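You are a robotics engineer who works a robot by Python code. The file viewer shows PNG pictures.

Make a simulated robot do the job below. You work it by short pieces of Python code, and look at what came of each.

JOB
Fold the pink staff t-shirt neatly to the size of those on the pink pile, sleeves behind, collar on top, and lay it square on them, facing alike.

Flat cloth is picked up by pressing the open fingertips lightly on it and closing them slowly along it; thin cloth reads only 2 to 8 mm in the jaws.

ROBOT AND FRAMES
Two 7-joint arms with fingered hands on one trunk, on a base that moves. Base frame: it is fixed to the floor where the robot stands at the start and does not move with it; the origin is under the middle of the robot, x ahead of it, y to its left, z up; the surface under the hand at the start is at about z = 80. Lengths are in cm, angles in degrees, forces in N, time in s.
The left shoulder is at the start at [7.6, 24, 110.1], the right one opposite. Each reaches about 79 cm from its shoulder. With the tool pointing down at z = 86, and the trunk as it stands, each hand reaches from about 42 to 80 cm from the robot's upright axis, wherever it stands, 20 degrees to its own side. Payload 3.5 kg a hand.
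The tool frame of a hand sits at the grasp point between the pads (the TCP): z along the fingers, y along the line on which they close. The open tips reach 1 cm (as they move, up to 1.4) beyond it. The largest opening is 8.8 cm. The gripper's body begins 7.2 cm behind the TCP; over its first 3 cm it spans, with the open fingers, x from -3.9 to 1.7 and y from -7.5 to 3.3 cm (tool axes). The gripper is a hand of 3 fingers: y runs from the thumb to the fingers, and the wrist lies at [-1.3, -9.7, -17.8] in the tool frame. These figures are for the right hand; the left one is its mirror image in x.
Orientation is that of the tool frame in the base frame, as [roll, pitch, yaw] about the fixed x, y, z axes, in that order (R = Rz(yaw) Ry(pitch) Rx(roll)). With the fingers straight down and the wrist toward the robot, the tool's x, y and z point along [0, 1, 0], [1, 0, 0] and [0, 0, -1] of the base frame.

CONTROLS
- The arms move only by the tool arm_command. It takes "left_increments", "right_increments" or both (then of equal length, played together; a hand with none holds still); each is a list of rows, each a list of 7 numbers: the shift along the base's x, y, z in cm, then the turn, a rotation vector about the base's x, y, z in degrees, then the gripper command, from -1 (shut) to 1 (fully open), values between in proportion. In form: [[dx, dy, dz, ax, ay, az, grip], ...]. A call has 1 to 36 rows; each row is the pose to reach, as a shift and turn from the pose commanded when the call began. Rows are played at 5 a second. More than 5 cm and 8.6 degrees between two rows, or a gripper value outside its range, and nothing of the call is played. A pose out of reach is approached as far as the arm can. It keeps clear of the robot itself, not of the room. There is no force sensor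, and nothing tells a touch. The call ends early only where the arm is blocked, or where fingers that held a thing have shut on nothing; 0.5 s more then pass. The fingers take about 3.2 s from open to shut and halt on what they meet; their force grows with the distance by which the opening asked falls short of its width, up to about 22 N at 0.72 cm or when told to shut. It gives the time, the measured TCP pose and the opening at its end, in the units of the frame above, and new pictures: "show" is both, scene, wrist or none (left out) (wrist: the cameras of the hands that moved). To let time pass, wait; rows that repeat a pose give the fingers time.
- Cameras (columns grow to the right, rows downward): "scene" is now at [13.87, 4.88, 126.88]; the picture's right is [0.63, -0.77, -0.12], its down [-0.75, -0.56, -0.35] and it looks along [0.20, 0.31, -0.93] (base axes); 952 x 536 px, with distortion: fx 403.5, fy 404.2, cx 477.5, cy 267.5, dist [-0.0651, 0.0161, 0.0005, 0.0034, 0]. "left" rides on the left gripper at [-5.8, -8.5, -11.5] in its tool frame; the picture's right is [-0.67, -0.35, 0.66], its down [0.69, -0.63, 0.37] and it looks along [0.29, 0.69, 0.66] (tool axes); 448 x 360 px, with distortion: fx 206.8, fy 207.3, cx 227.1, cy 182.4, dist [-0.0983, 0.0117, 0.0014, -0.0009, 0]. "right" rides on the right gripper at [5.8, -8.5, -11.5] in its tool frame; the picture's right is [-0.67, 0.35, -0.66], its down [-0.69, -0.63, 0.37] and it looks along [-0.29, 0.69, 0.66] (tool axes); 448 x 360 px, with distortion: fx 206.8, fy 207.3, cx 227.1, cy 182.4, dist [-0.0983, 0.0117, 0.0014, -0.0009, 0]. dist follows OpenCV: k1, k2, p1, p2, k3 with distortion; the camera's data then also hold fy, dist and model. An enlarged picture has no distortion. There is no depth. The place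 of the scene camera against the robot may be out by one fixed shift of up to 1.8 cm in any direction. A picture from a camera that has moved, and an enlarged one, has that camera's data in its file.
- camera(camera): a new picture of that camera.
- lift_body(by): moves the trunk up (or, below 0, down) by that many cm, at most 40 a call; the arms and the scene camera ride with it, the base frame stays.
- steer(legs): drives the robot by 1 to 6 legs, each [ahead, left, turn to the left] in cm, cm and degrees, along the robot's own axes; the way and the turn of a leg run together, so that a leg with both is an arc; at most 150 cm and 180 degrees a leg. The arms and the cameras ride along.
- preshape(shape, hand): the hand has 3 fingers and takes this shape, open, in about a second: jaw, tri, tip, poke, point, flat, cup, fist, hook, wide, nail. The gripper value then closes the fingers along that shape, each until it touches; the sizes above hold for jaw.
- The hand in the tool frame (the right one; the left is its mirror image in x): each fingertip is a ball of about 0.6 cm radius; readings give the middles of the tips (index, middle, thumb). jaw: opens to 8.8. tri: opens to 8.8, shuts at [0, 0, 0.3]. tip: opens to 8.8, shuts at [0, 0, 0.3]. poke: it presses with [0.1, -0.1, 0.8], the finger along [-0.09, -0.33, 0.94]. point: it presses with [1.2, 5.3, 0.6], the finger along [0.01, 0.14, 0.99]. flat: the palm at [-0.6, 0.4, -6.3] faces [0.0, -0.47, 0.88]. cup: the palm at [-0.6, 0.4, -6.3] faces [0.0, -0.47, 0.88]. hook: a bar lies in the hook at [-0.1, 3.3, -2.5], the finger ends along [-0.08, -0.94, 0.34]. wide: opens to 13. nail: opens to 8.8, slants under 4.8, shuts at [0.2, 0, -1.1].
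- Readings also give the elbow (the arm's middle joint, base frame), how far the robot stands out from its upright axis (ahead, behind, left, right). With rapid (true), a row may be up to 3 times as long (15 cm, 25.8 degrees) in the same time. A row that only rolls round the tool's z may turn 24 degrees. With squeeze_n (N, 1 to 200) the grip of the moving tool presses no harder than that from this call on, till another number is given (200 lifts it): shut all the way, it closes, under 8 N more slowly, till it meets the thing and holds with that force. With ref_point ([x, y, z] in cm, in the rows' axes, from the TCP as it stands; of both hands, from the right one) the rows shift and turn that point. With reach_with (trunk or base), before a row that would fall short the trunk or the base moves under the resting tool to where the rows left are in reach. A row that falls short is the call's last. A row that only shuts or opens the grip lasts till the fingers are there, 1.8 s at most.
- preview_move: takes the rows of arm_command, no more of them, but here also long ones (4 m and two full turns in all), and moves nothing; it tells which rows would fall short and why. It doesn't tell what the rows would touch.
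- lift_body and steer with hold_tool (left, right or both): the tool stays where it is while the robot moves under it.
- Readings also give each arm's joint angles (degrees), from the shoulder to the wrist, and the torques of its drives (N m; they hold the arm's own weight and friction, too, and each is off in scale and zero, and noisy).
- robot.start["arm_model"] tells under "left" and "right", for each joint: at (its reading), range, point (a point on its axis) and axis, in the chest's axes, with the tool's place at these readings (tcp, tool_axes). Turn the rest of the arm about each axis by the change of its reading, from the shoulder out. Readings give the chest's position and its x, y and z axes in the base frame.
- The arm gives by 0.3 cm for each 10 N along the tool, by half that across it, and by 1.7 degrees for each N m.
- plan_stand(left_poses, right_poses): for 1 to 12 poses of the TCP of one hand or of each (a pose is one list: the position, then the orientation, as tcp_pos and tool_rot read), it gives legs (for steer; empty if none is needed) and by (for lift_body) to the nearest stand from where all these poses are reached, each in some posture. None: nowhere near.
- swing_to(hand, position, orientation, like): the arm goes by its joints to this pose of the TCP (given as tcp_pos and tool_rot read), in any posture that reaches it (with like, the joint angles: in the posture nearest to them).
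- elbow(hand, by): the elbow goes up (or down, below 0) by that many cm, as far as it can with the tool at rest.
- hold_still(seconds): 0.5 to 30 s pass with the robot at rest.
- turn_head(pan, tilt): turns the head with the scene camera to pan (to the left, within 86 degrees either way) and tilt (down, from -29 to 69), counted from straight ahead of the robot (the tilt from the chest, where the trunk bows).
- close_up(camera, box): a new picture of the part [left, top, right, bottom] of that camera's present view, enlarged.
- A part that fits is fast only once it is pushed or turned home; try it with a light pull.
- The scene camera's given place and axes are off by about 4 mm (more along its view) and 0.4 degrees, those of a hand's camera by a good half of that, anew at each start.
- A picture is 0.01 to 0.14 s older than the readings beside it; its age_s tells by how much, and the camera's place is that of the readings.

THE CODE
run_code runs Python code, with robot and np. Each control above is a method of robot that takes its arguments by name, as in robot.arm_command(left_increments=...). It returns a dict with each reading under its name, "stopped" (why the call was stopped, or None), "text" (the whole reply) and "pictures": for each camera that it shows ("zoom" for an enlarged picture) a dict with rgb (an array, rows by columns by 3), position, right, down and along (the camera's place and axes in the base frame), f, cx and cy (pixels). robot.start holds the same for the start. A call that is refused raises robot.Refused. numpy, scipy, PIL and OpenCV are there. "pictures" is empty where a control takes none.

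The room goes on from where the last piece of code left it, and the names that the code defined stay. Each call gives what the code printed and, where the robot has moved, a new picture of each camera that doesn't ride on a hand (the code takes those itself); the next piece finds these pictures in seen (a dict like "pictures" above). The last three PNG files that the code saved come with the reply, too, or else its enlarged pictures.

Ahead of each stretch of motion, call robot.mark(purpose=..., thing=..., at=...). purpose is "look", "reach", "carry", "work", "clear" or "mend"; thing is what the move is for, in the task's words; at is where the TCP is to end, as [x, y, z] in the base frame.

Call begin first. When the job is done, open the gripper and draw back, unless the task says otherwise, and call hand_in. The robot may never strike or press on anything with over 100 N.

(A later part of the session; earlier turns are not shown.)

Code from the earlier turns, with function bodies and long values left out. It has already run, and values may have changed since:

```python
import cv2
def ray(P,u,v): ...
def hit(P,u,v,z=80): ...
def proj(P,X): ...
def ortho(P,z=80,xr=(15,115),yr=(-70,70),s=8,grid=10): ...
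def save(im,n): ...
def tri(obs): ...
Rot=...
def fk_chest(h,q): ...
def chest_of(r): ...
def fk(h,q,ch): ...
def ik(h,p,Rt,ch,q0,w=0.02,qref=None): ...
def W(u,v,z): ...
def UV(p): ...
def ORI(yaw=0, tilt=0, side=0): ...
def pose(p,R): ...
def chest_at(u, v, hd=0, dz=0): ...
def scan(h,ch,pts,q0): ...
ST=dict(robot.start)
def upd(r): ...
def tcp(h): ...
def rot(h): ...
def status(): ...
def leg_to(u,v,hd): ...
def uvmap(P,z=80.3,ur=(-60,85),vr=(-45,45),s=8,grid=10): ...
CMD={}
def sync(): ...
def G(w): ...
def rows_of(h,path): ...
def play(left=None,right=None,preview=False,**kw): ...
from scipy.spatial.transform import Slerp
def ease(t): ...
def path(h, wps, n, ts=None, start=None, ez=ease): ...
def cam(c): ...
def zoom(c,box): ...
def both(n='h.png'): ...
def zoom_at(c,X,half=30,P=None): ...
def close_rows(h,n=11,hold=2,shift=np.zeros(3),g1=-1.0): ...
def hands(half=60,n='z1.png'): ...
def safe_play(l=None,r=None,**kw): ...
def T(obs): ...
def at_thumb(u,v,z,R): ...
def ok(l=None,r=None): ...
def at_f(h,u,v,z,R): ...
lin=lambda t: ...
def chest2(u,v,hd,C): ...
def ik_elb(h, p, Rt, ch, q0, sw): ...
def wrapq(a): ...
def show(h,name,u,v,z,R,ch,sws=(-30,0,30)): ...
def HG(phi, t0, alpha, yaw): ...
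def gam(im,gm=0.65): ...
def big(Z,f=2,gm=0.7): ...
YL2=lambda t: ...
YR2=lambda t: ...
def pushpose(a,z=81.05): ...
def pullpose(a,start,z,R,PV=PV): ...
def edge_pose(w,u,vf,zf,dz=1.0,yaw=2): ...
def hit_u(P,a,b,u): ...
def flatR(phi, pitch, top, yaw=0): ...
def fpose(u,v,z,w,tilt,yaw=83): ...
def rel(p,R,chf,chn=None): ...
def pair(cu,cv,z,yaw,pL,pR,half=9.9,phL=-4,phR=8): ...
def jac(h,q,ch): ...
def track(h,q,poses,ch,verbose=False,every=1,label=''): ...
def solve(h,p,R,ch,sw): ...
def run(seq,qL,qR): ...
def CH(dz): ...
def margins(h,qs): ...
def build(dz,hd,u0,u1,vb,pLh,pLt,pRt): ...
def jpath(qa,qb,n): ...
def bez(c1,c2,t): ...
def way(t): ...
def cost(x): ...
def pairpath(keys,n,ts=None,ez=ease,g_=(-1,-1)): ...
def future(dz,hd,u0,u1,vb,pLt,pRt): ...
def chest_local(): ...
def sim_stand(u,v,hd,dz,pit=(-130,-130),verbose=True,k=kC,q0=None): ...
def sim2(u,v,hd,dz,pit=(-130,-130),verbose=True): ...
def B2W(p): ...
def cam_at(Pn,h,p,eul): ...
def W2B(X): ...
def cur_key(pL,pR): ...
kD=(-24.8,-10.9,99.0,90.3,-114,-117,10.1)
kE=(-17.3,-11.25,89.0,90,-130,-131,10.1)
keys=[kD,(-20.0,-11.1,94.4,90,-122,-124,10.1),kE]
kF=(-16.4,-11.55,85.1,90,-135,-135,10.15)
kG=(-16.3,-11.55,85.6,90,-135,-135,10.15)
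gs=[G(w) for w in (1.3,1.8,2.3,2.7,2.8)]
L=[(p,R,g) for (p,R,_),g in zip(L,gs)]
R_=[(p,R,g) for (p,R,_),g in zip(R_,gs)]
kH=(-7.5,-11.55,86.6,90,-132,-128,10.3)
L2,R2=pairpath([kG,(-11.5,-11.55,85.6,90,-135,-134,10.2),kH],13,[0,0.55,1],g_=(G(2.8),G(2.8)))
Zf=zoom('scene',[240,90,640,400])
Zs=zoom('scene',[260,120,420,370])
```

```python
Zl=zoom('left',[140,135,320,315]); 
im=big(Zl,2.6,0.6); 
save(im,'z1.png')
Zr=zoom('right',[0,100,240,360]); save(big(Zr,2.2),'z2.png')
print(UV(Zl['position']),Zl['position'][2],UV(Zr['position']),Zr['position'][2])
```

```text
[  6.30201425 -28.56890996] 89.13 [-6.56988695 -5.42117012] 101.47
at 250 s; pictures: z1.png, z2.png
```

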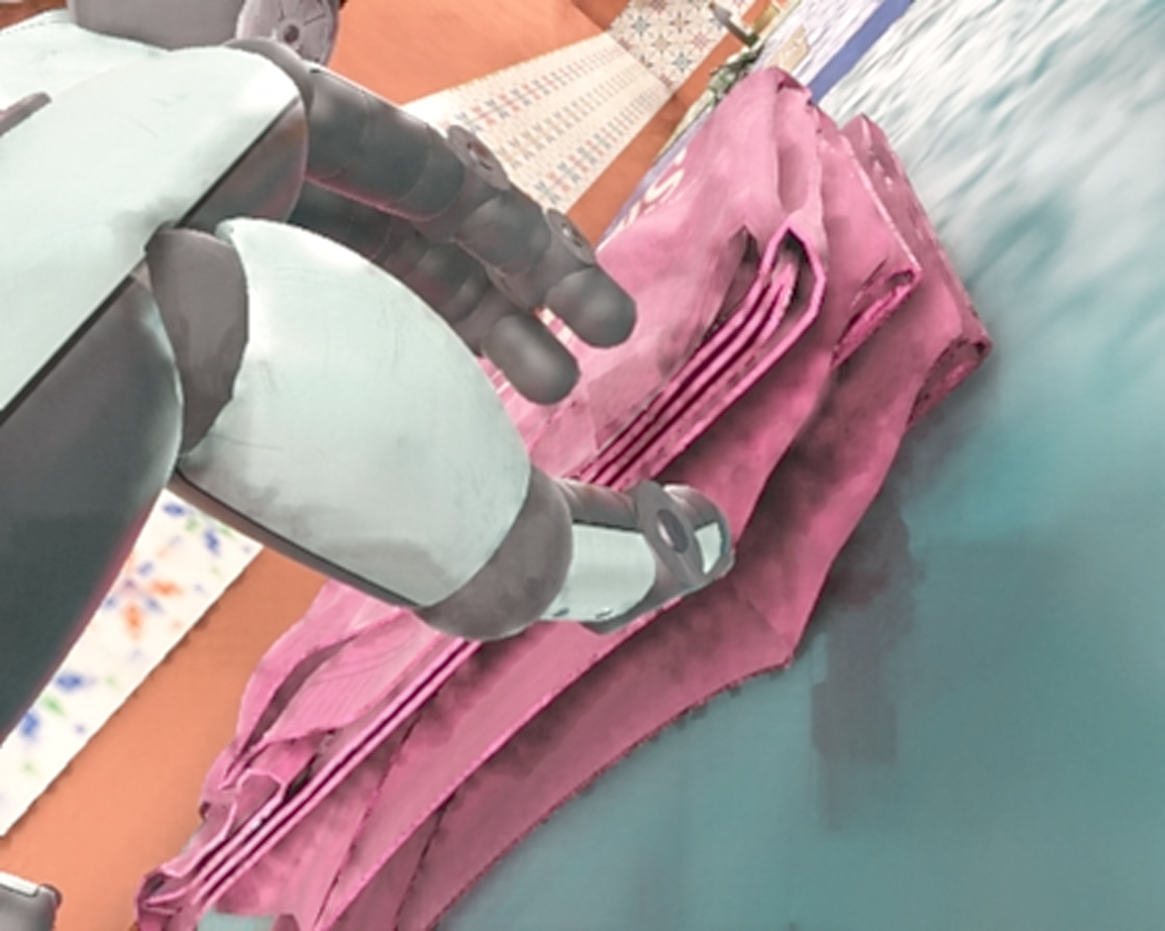

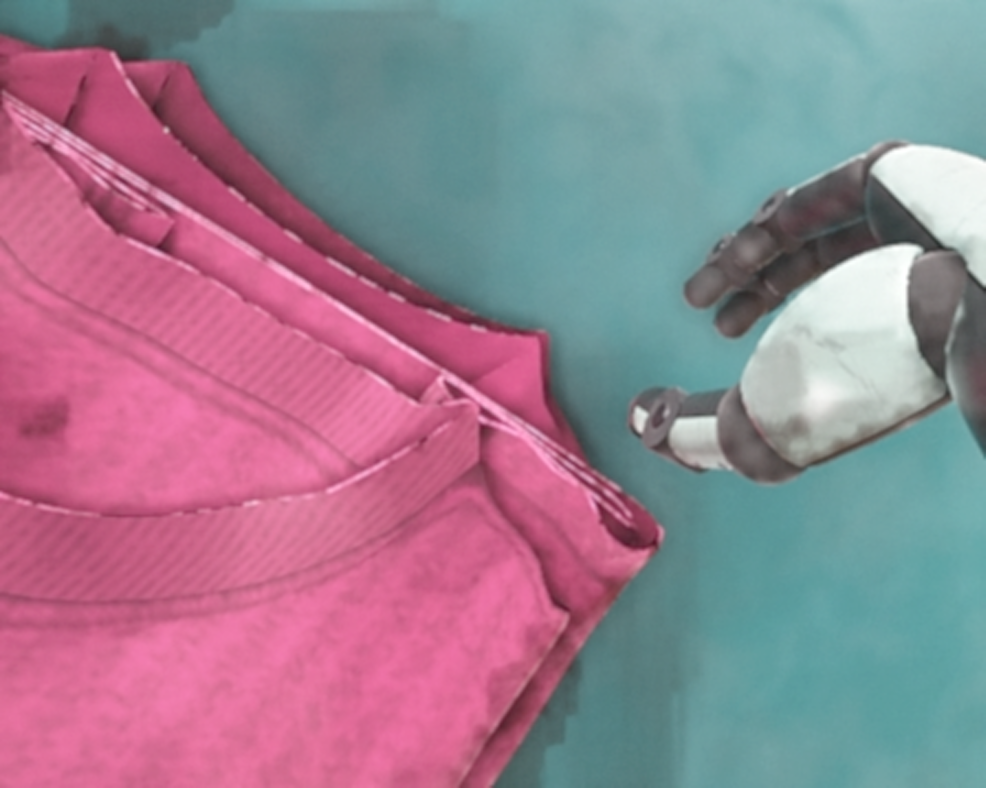

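```python
print('far hem corner',T([(Zr,662/2.2,538/2.2),(Zs,634/1.6,146/1.6),(Zl,143/2.6,885/2.6)]))
print('far shoulder corner',T([(Zr,567/2.2,610/2.2),(Zs,706/1.6,147/1.6)]))
print('far collar tip',T([(Zr,476/2.2,402/2.2),(Zs,616/1.6,263/1.6)]))
print('pile far collar tip',T([(Zr,543/2.2,335/2.2),(Zs,606/1.6,322/1.6)]))
print('near hem corner',T([(Zl,822/2.6,280/2.6),(Zs,699/1.6,751/1.6)]))
print('near shoulder corner',T([(Zl,748/2.6,230/2.6),(Zs,716/1.6,712/1.6)]))
print('pile near shoulder',T([(Zl,918/2.6,272/2.6),(Zs,775/1.6,768/1.6)]))
print('pile low near shoulder',T([(Zl,990/2.6,345/2.6),(Zs,765/1.6,790/1.6)]))
print('pile near collar tip',T([(Zr,110/2.2,52/2.2),(Zs,650/1.6,640/1.6)]))
```

```text
far hem corner ([-13.3, 1.8], np.float64(85.7), [0.47, 0.12, 0.51])
far shoulder corner ([-16.1, 1.0], np.float64(86.0), [0.17, 0.17])
far collar tip ([-12.3, -5.0], np.float64(86.6), [0.02, 0.02])
pile far collar tip ([-10.9, -4.5], np.float64(82.6), [0.12, 0.12])
near hem corner ([-13.0, -24.6], np.float64(84.7), [0.03, 0.03])
near shoulder corner ([-13.9, -24.2], np.float64(86.2), [0.03, 0.03])
pile near shoulder ([-15.1, -25.4], np.float64(83.0), [0.23, 0.23])
pile low near shoulder ([-14.4, -25.4], np.float64(81.1), [0.21, 0.21])
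pile near collar tip ([-11.5, -19.2], np.float64(82.7), [0.0, 0.0])
at 250 s; pictures: none, as the robot has not moved
```

```python
RLe=Rot.from_euler('z',25,degrees=True)*flatR(-4,-105,True,90)
RRe=Rot.from_euler('z',-55,degrees=True)*flatR(8,-90,False,90)
pl=path('left',[(W(-3.5,-22.5,94),Slerp([0,1],Rot.concatenate([CMD['left'][1],RLe]))(0.35),0.4),(W(6,-22,106),RLe,1)],22,[0.35,1])
pr=path('right',[(W(-9.5,-2,96),flatR(8,-116,False,90),0.2),(W(-28,-4,106),Rot.from_euler('z',-22,degrees=True)*flatR(8,-100,False,90),0.8),(W(-56,-12,108),RRe,1)],22,[0.25,0.58,1])
print(ok(pl,pr))
ch=chest_of(ST); track('left',ST['left_joint angles'],pl,ch,True,6); track('right',ST['right_joint angles'],pr,ch,True,4)
for nm,pa in (('l',pl),('r',pr)):
    Pp=np.array([p for p,_,_ in pa]); print(nm,np.linalg.norm(np.diff(Pp,axis=0),axis=1).max().round(1),max(np.degrees((pa[i+1][1]*pa[i][1].inv()).magnitude()) for i in range(len(pa)-1)).round(1))
```

```text
(True, 'every row is in reach')
l  5 [55, 46, -48, 105, 141, -61, -51] marg 23 j 5 elb(ch) [29. 40. -9.] wr(ch) [45. 17. -4.] ez 98.0
l  11 [64, 59, -47, 114, 137, -57, -34] marg 26 j 5 elb(ch) [28. 44. -2.] wr(ch) [42. 20.  5.] ez 105.0
l  17 [75, 69, -48, 115, 138, -61, -22] marg 25 j 5 elb(ch) [26. 46.  4.] wr(ch) [40. 22. 13.] ez 112.0
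l  21 [79, 71, -48, 113, 139, -65, -17] marg 24 j 5 elb(ch) [25. 46.  7.] wr(ch) [40. 23. 16.] ez 114.0
r  3 [79, 27, -37, 60, 115, -133, 28] marg 31 j 6 elb(ch) [ 36. -28.  -1.] wr(ch) [ 58. -13.  10.] ez 105.0
r  7 [77, 40, -32, 79, 127, -132, 39] marg 32 j 6 elb(ch) [ 34. -35.   1.] wr(ch) [ 52. -19.  16.] ez 107.0
r  11 [60, 68, -13, 103, 138, -124, 46] marg 25 j 5 elb(ch) [ 24. -48.   1.] wr(ch) [ 40. -35.  20.] ez 108.0
r  15 [19, 79, 30, 113, 142, -121, 46] marg 21 j 5 elb(ch) [ 11. -53.  -3.] wr(ch) [ 28. -46.  19.] ez 107.0
r  19 [-5, 70, 65, 113, 149, -134, 51] marg 14 j 5 elb(ch) [  3. -53.  -8.] wr(ch) [ 17. -54.  17.] ez 103.0
r  21 [-11, 67, 73, 112, 152, -138, 51] marg 12 j 5 elb(ch) [  1. -53.  -9.] wr(ch) [ 14. -57.  16.] ez 103.0
l 1.3 2.1
r 4.3 4.7
at 250 s; pictures: scene
```

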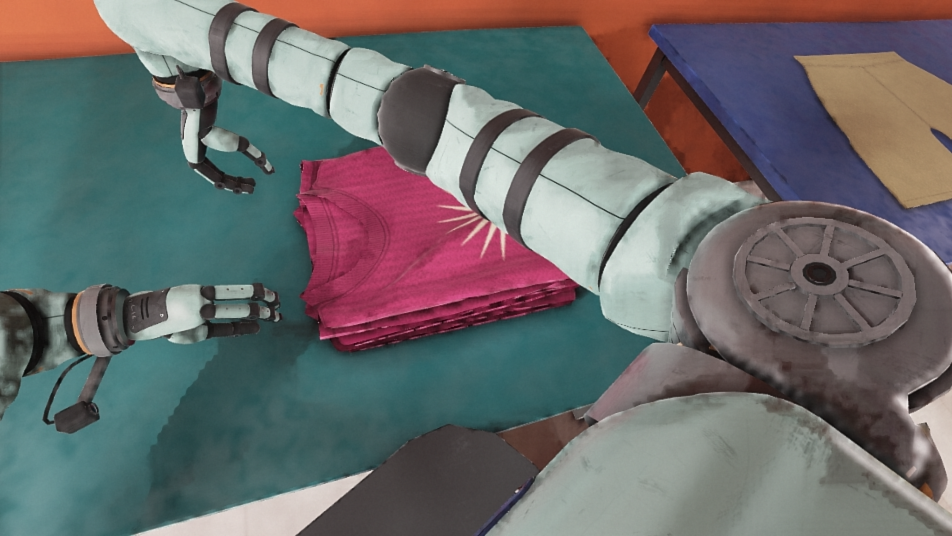

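```python
robot.mark(purpose='clear',thing='folded pink staff t-shirt',at=W(-38,-3,106).round(1).tolist())
RRe=Rot.from_euler('z',-15,degrees=True)*flatR(8,-90,False,90)
pl=path('left',[(W(-3.5,-22.5,94),Slerp([0,1],Rot.concatenate([CMD['left'][1],RLe]))(0.35),0.4),(W(5,-22,104),RLe,1)],17,[0.4,1])
pr=path('right',[(W(-10,-1.8,96),flatR(8,-116,False,90),0.2),(W(-38,-3,106),RRe,1)],17,[0.33,1])
print(ok(pl,pr))
r=safe_play(pl,pr); status()
P=cam('scene'); Zf=zoom('scene',[240,90,640,400]); 
save(uvmap(Zf,85.3,(-56,-4),(-32,10),20,5),'m.png')
a,b=both()
Zs=zoom('scene',[270,110,620,370]); save(cv2.resize(gam(Zs['rgb'],0.7),None,fx=1.6,fy=1.6,interpolation=cv2.INTER_CUBIC),'z1.png')
```

```text
(True, 'every row is in reach')
t 254.0 base uv [-21.2 -58.4] hd 24.9 chest [-4.0, -26.9, 111.95] [0.951, 0.2528, -0.1782] [-19.5, 25.9]
left uv [  5.08 -22.06] z 104.03 [164.7, -4.0, 16.3] w 8.58 q [76.9, 70.4, -48.9, 115.7, 134.9, -62.1, -16.9] elb [ 33. -52.] 112.9
   tips [[-0.45, 4.83, 0.27], [1.0, 4.84, 0.31], [0.11, -5.12, 0.07]] tq [12.99, 5.07, 5.48, 0.14, 0.27, 0.39, -0.06]
right uv [-37.89  -3.02] z 106.01 [-179.9, -8.2, 155.2] w 8.19 q [34.0, 72.9, 16.3, 99.1, 148.3, -125.1, 24.0] elb [-61. -21.] 105.3
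   tips [[0.55, 4.88, 0.32], [-0.88, 5.0, 0.31], [0.03, -5.13, 0.14]] tq [7.23, 10.9, 6.02, -0.3, 0.19, 0.35, -0.07]
at 254 s; pictures: scene, m.png, h.png, z1.png
```

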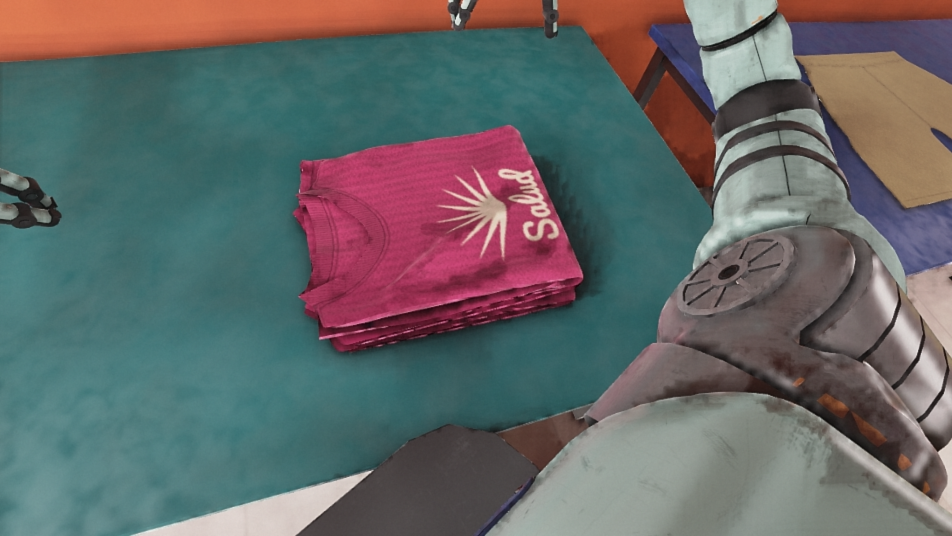

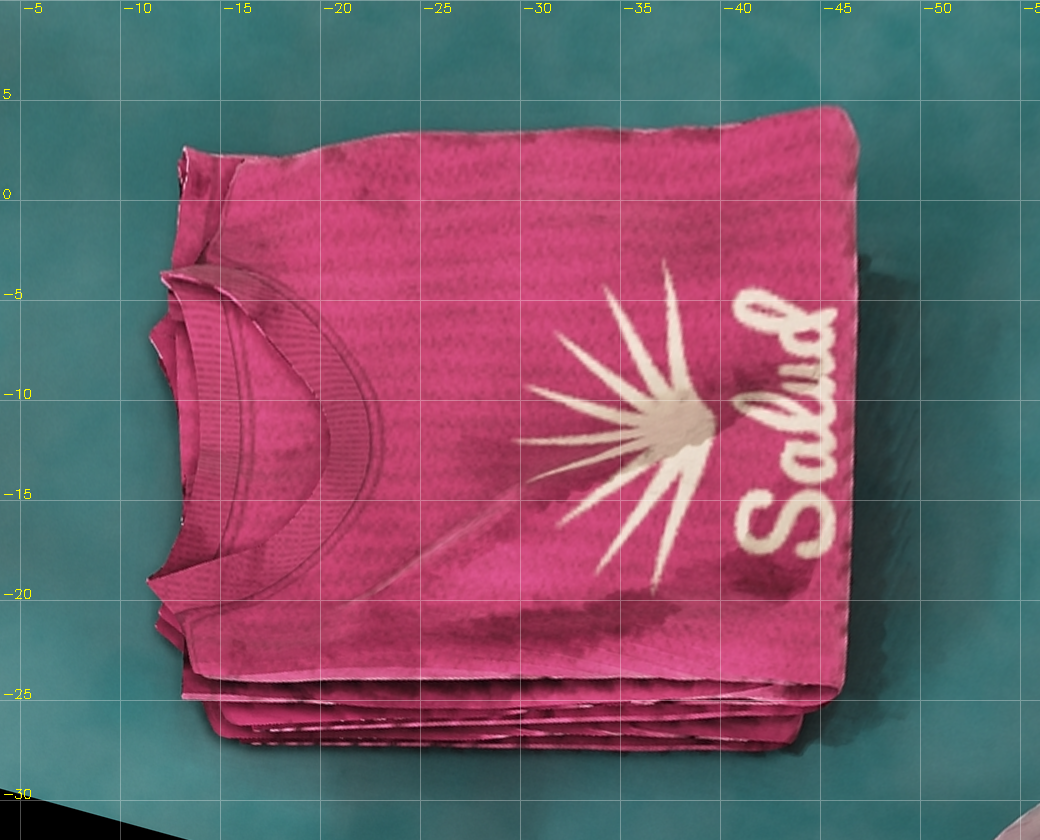

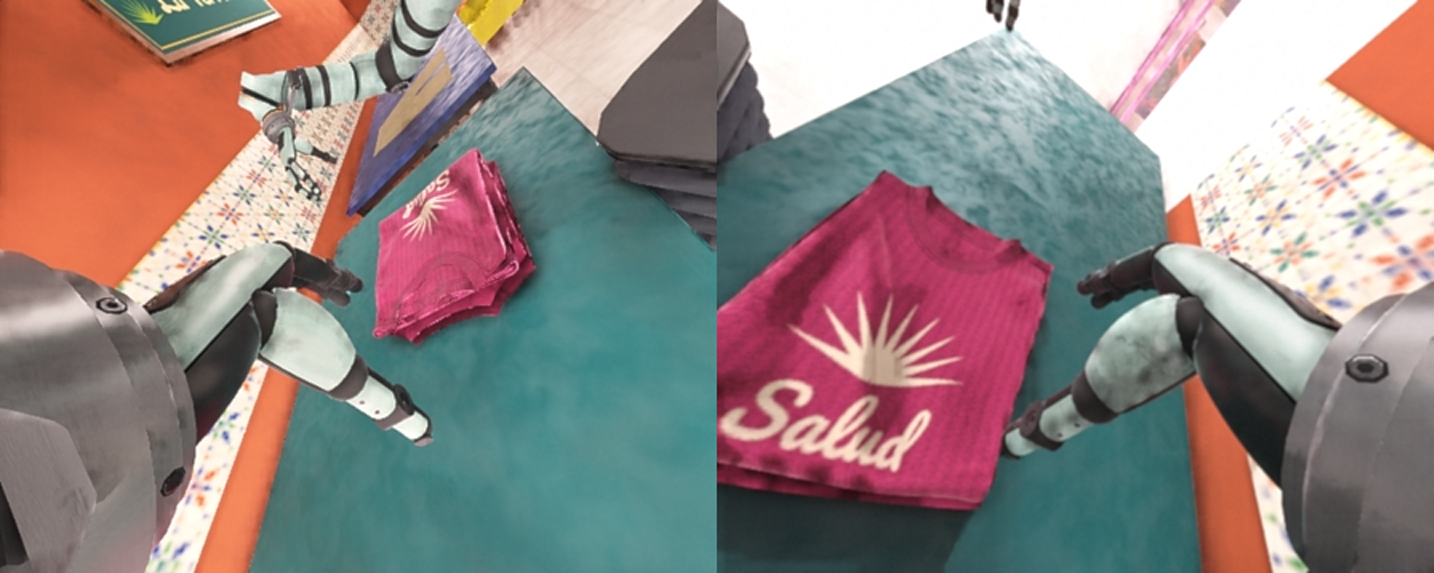

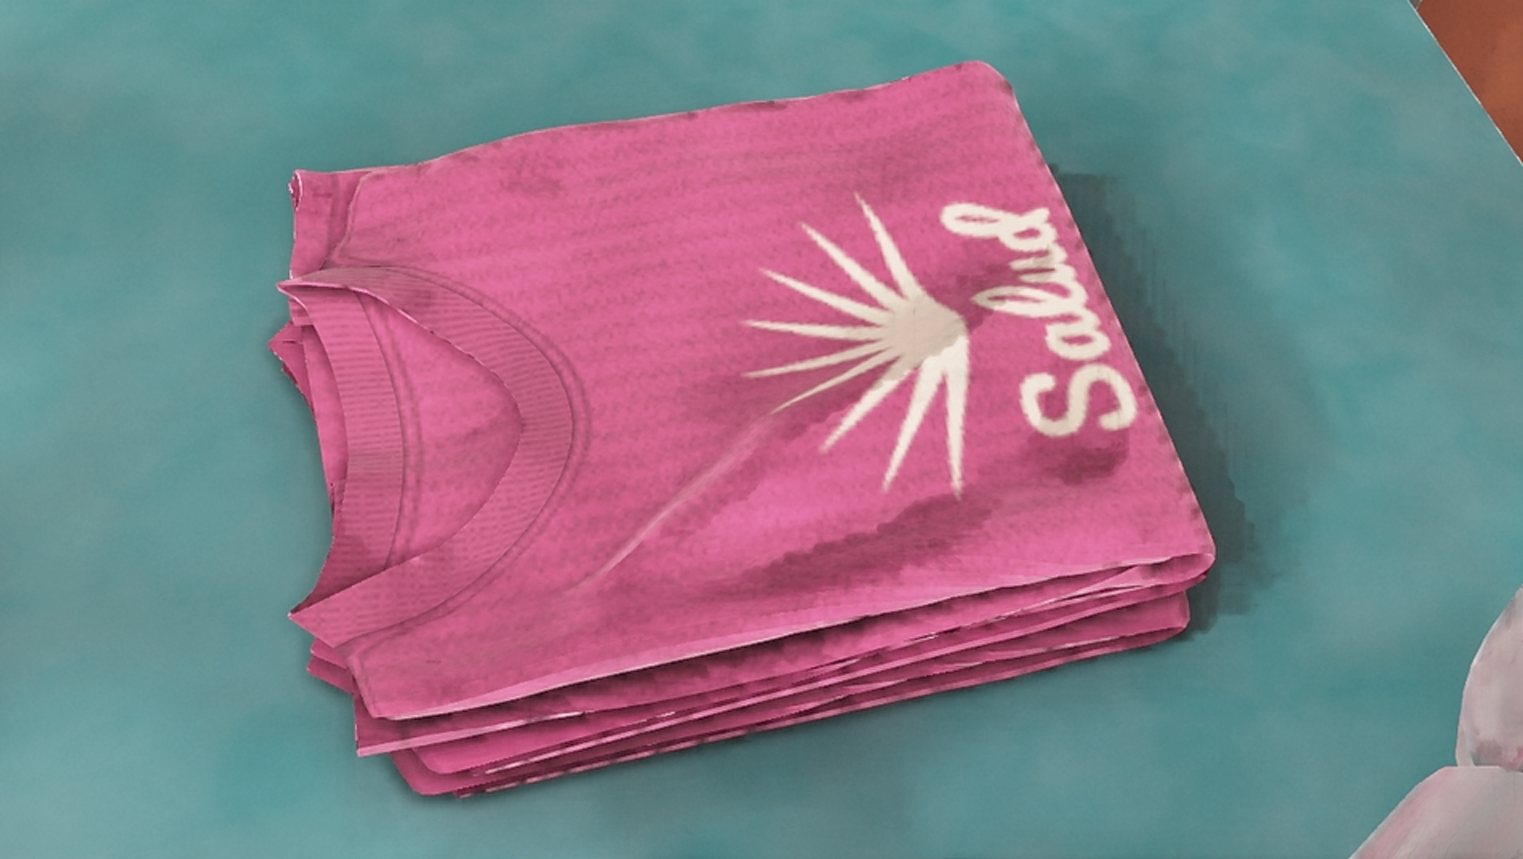

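```python
Zr=zoom('right',[0,90,260,340]); save(big(Zr,2.4),'z2.png')
Zl=zoom('left',[215,80,360,225]); save(big(Zl,2.4,0.6),'z3.png')
save(uvmap(b,85.3,(-56,-4),(-32,10),16,5),'m.png')
print(UV(Zr['position']),Zr['position'][2],UV(Zl['position']),Zl['position'][2])
```

```text
[-45.18900335  -9.16720111] 118.17 [ 12.30672139 -32.78406028] 112.45
at 254 s; pictures: z2.png, z3.png, m.png
```

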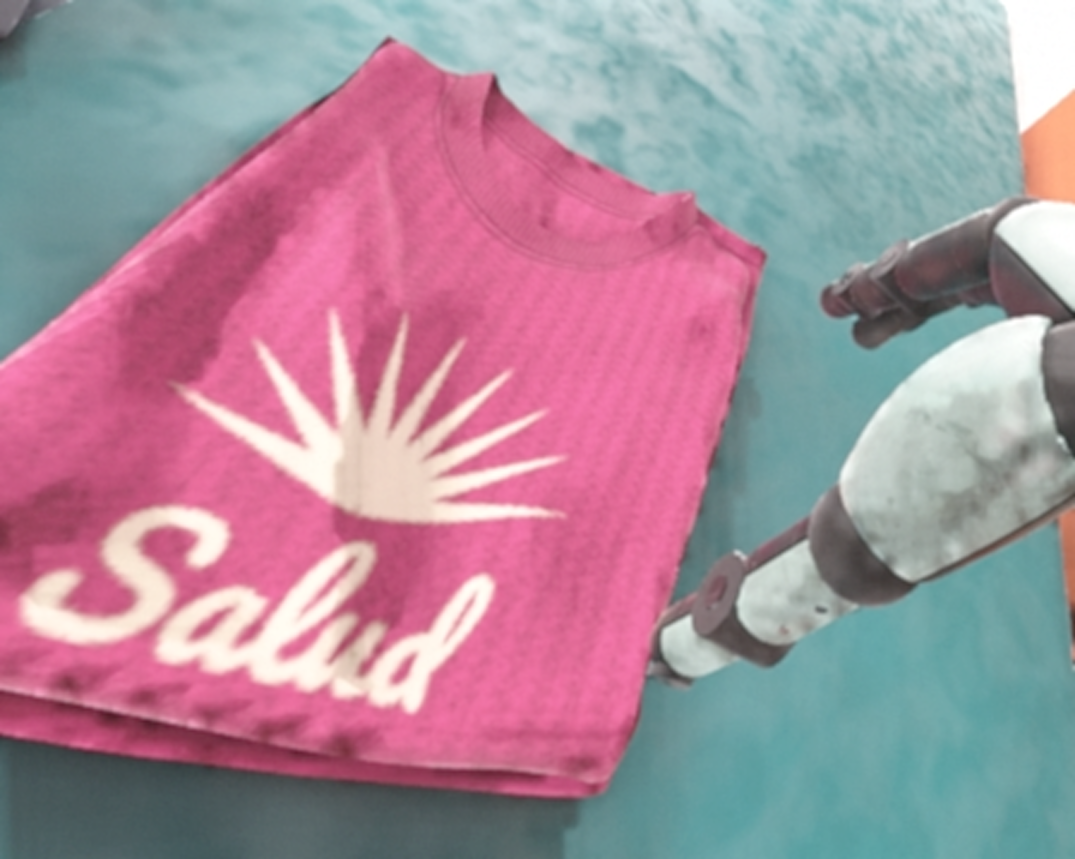

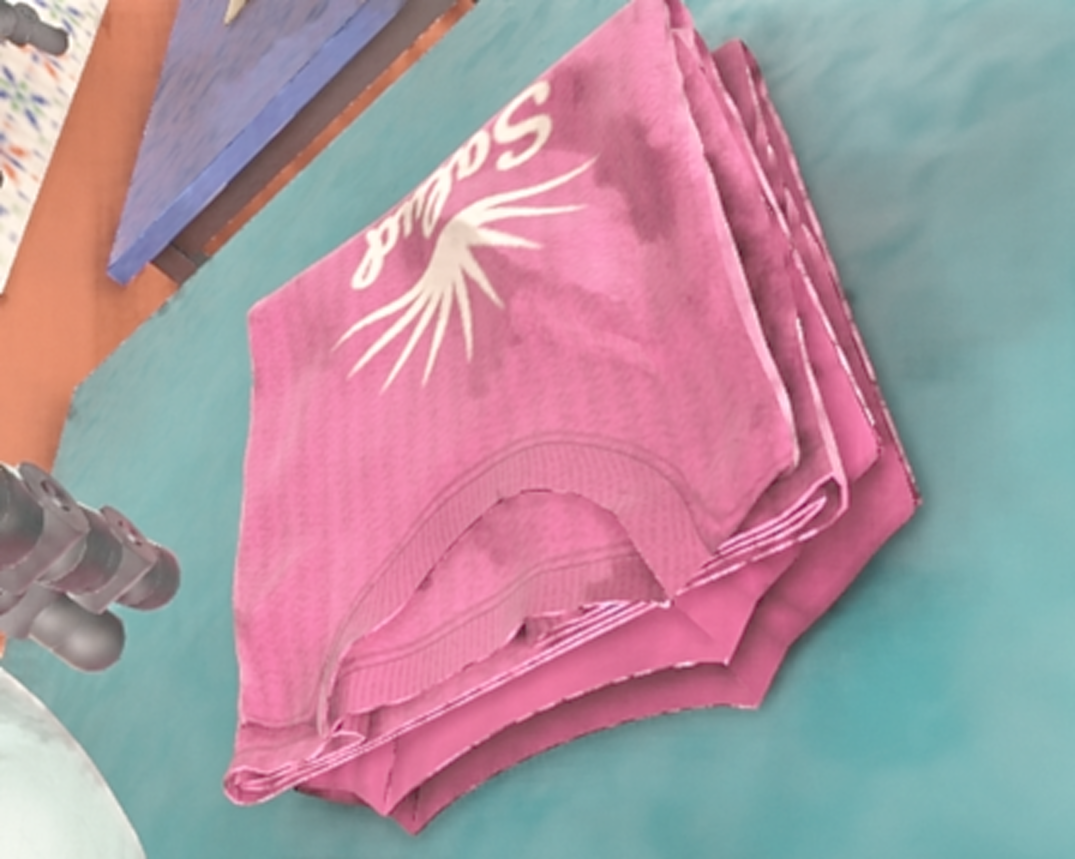

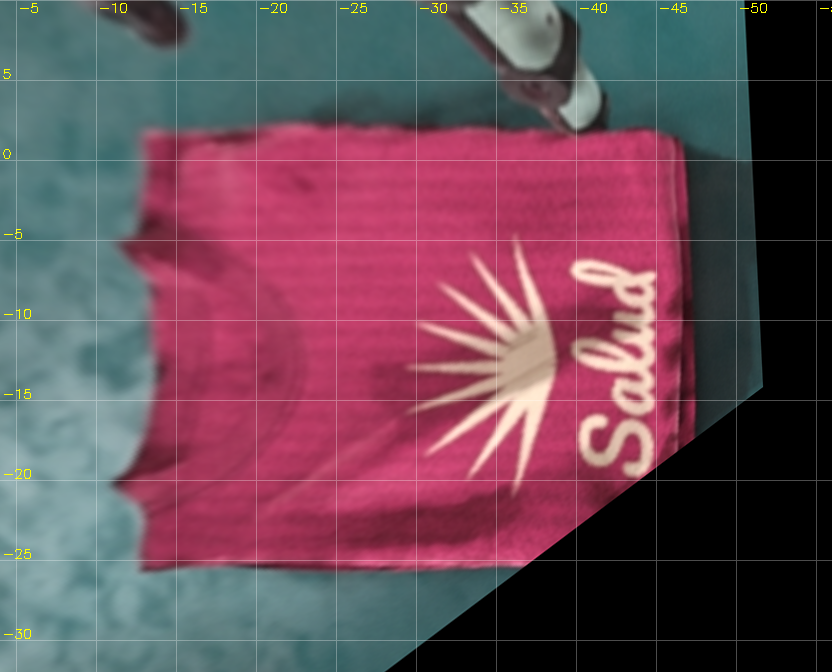

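```python
k1,k2,k3=1.6,2.4,2.4
def T3(s=None,r=None,l=None):
    o=[]
    if s: o.append((Zs,s[0]/k1,s[1]/k1))
    if r: o.append((Zr,r[0]/k2,r[1]/k2))
    if l: o.append((Zl,l[0]/k3,l[1]/k3))
    return T(o)
print('ray far',T3((856,193),(568,516),(335,347)))
print('ray mid',T3((744,376),(407,312),(469,360)))
print('ray 4',T3((775,412),(333,309),(503,307)))
print('ray near',T3((959,500),(170,382),(598,157)))
print('d top',T3((941,219),(487,576),(357,287)))
print('near collar tip',T3((289,613),(495,74),(668,605)))
print('far collar tip',T3((277,286),(690,193),(362,737)))
print('near shoulder',T3((376,716),None,(797,463)))
print('far fold corner',T3((985,63),None,(250,313)))
print('far hem',T3((296,171),(764,251),(226,783)))
```

```text
ray far ([-36.6, -4.5], np.float64(86.7), [0.16, 0.06, 0.12])
ray mid ([-29.3, -13.8], np.float64(86.7), [0.63, 1.71, 1.34])
ray 4 ([-30.4, -16.1], np.float64(87.1), [0.77, 1.98, 1.32])
ray near ([-36.3, -20.3], np.float64(86.2), [0.03, 0.37, 0.39])
d top ([-39.9, -6.6], np.float64(86.9), [0.05, 0.25, 0.3])
near collar tip ([-11.5, -19.5], np.float64(86.0), [0.15, 0.31, 0.19])
far collar tip ([-12.3, -5.4], np.float64(85.9), [0.8, 0.1, 0.9])
near shoulder ([-14.0, -24.1], np.float64(86.2), [0.01, 0.01])
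far fold corner ([-44.8, 2.0], np.float64(87.6), [0.04, 0.04])
far hem ([-13.3, 1.7], np.float64(85.7), [0.3, 0.26, 0.13])
at 254 s; pictures: none, as the robot has not moved
```

Request:
hand_in()

```text
Handed in.
```

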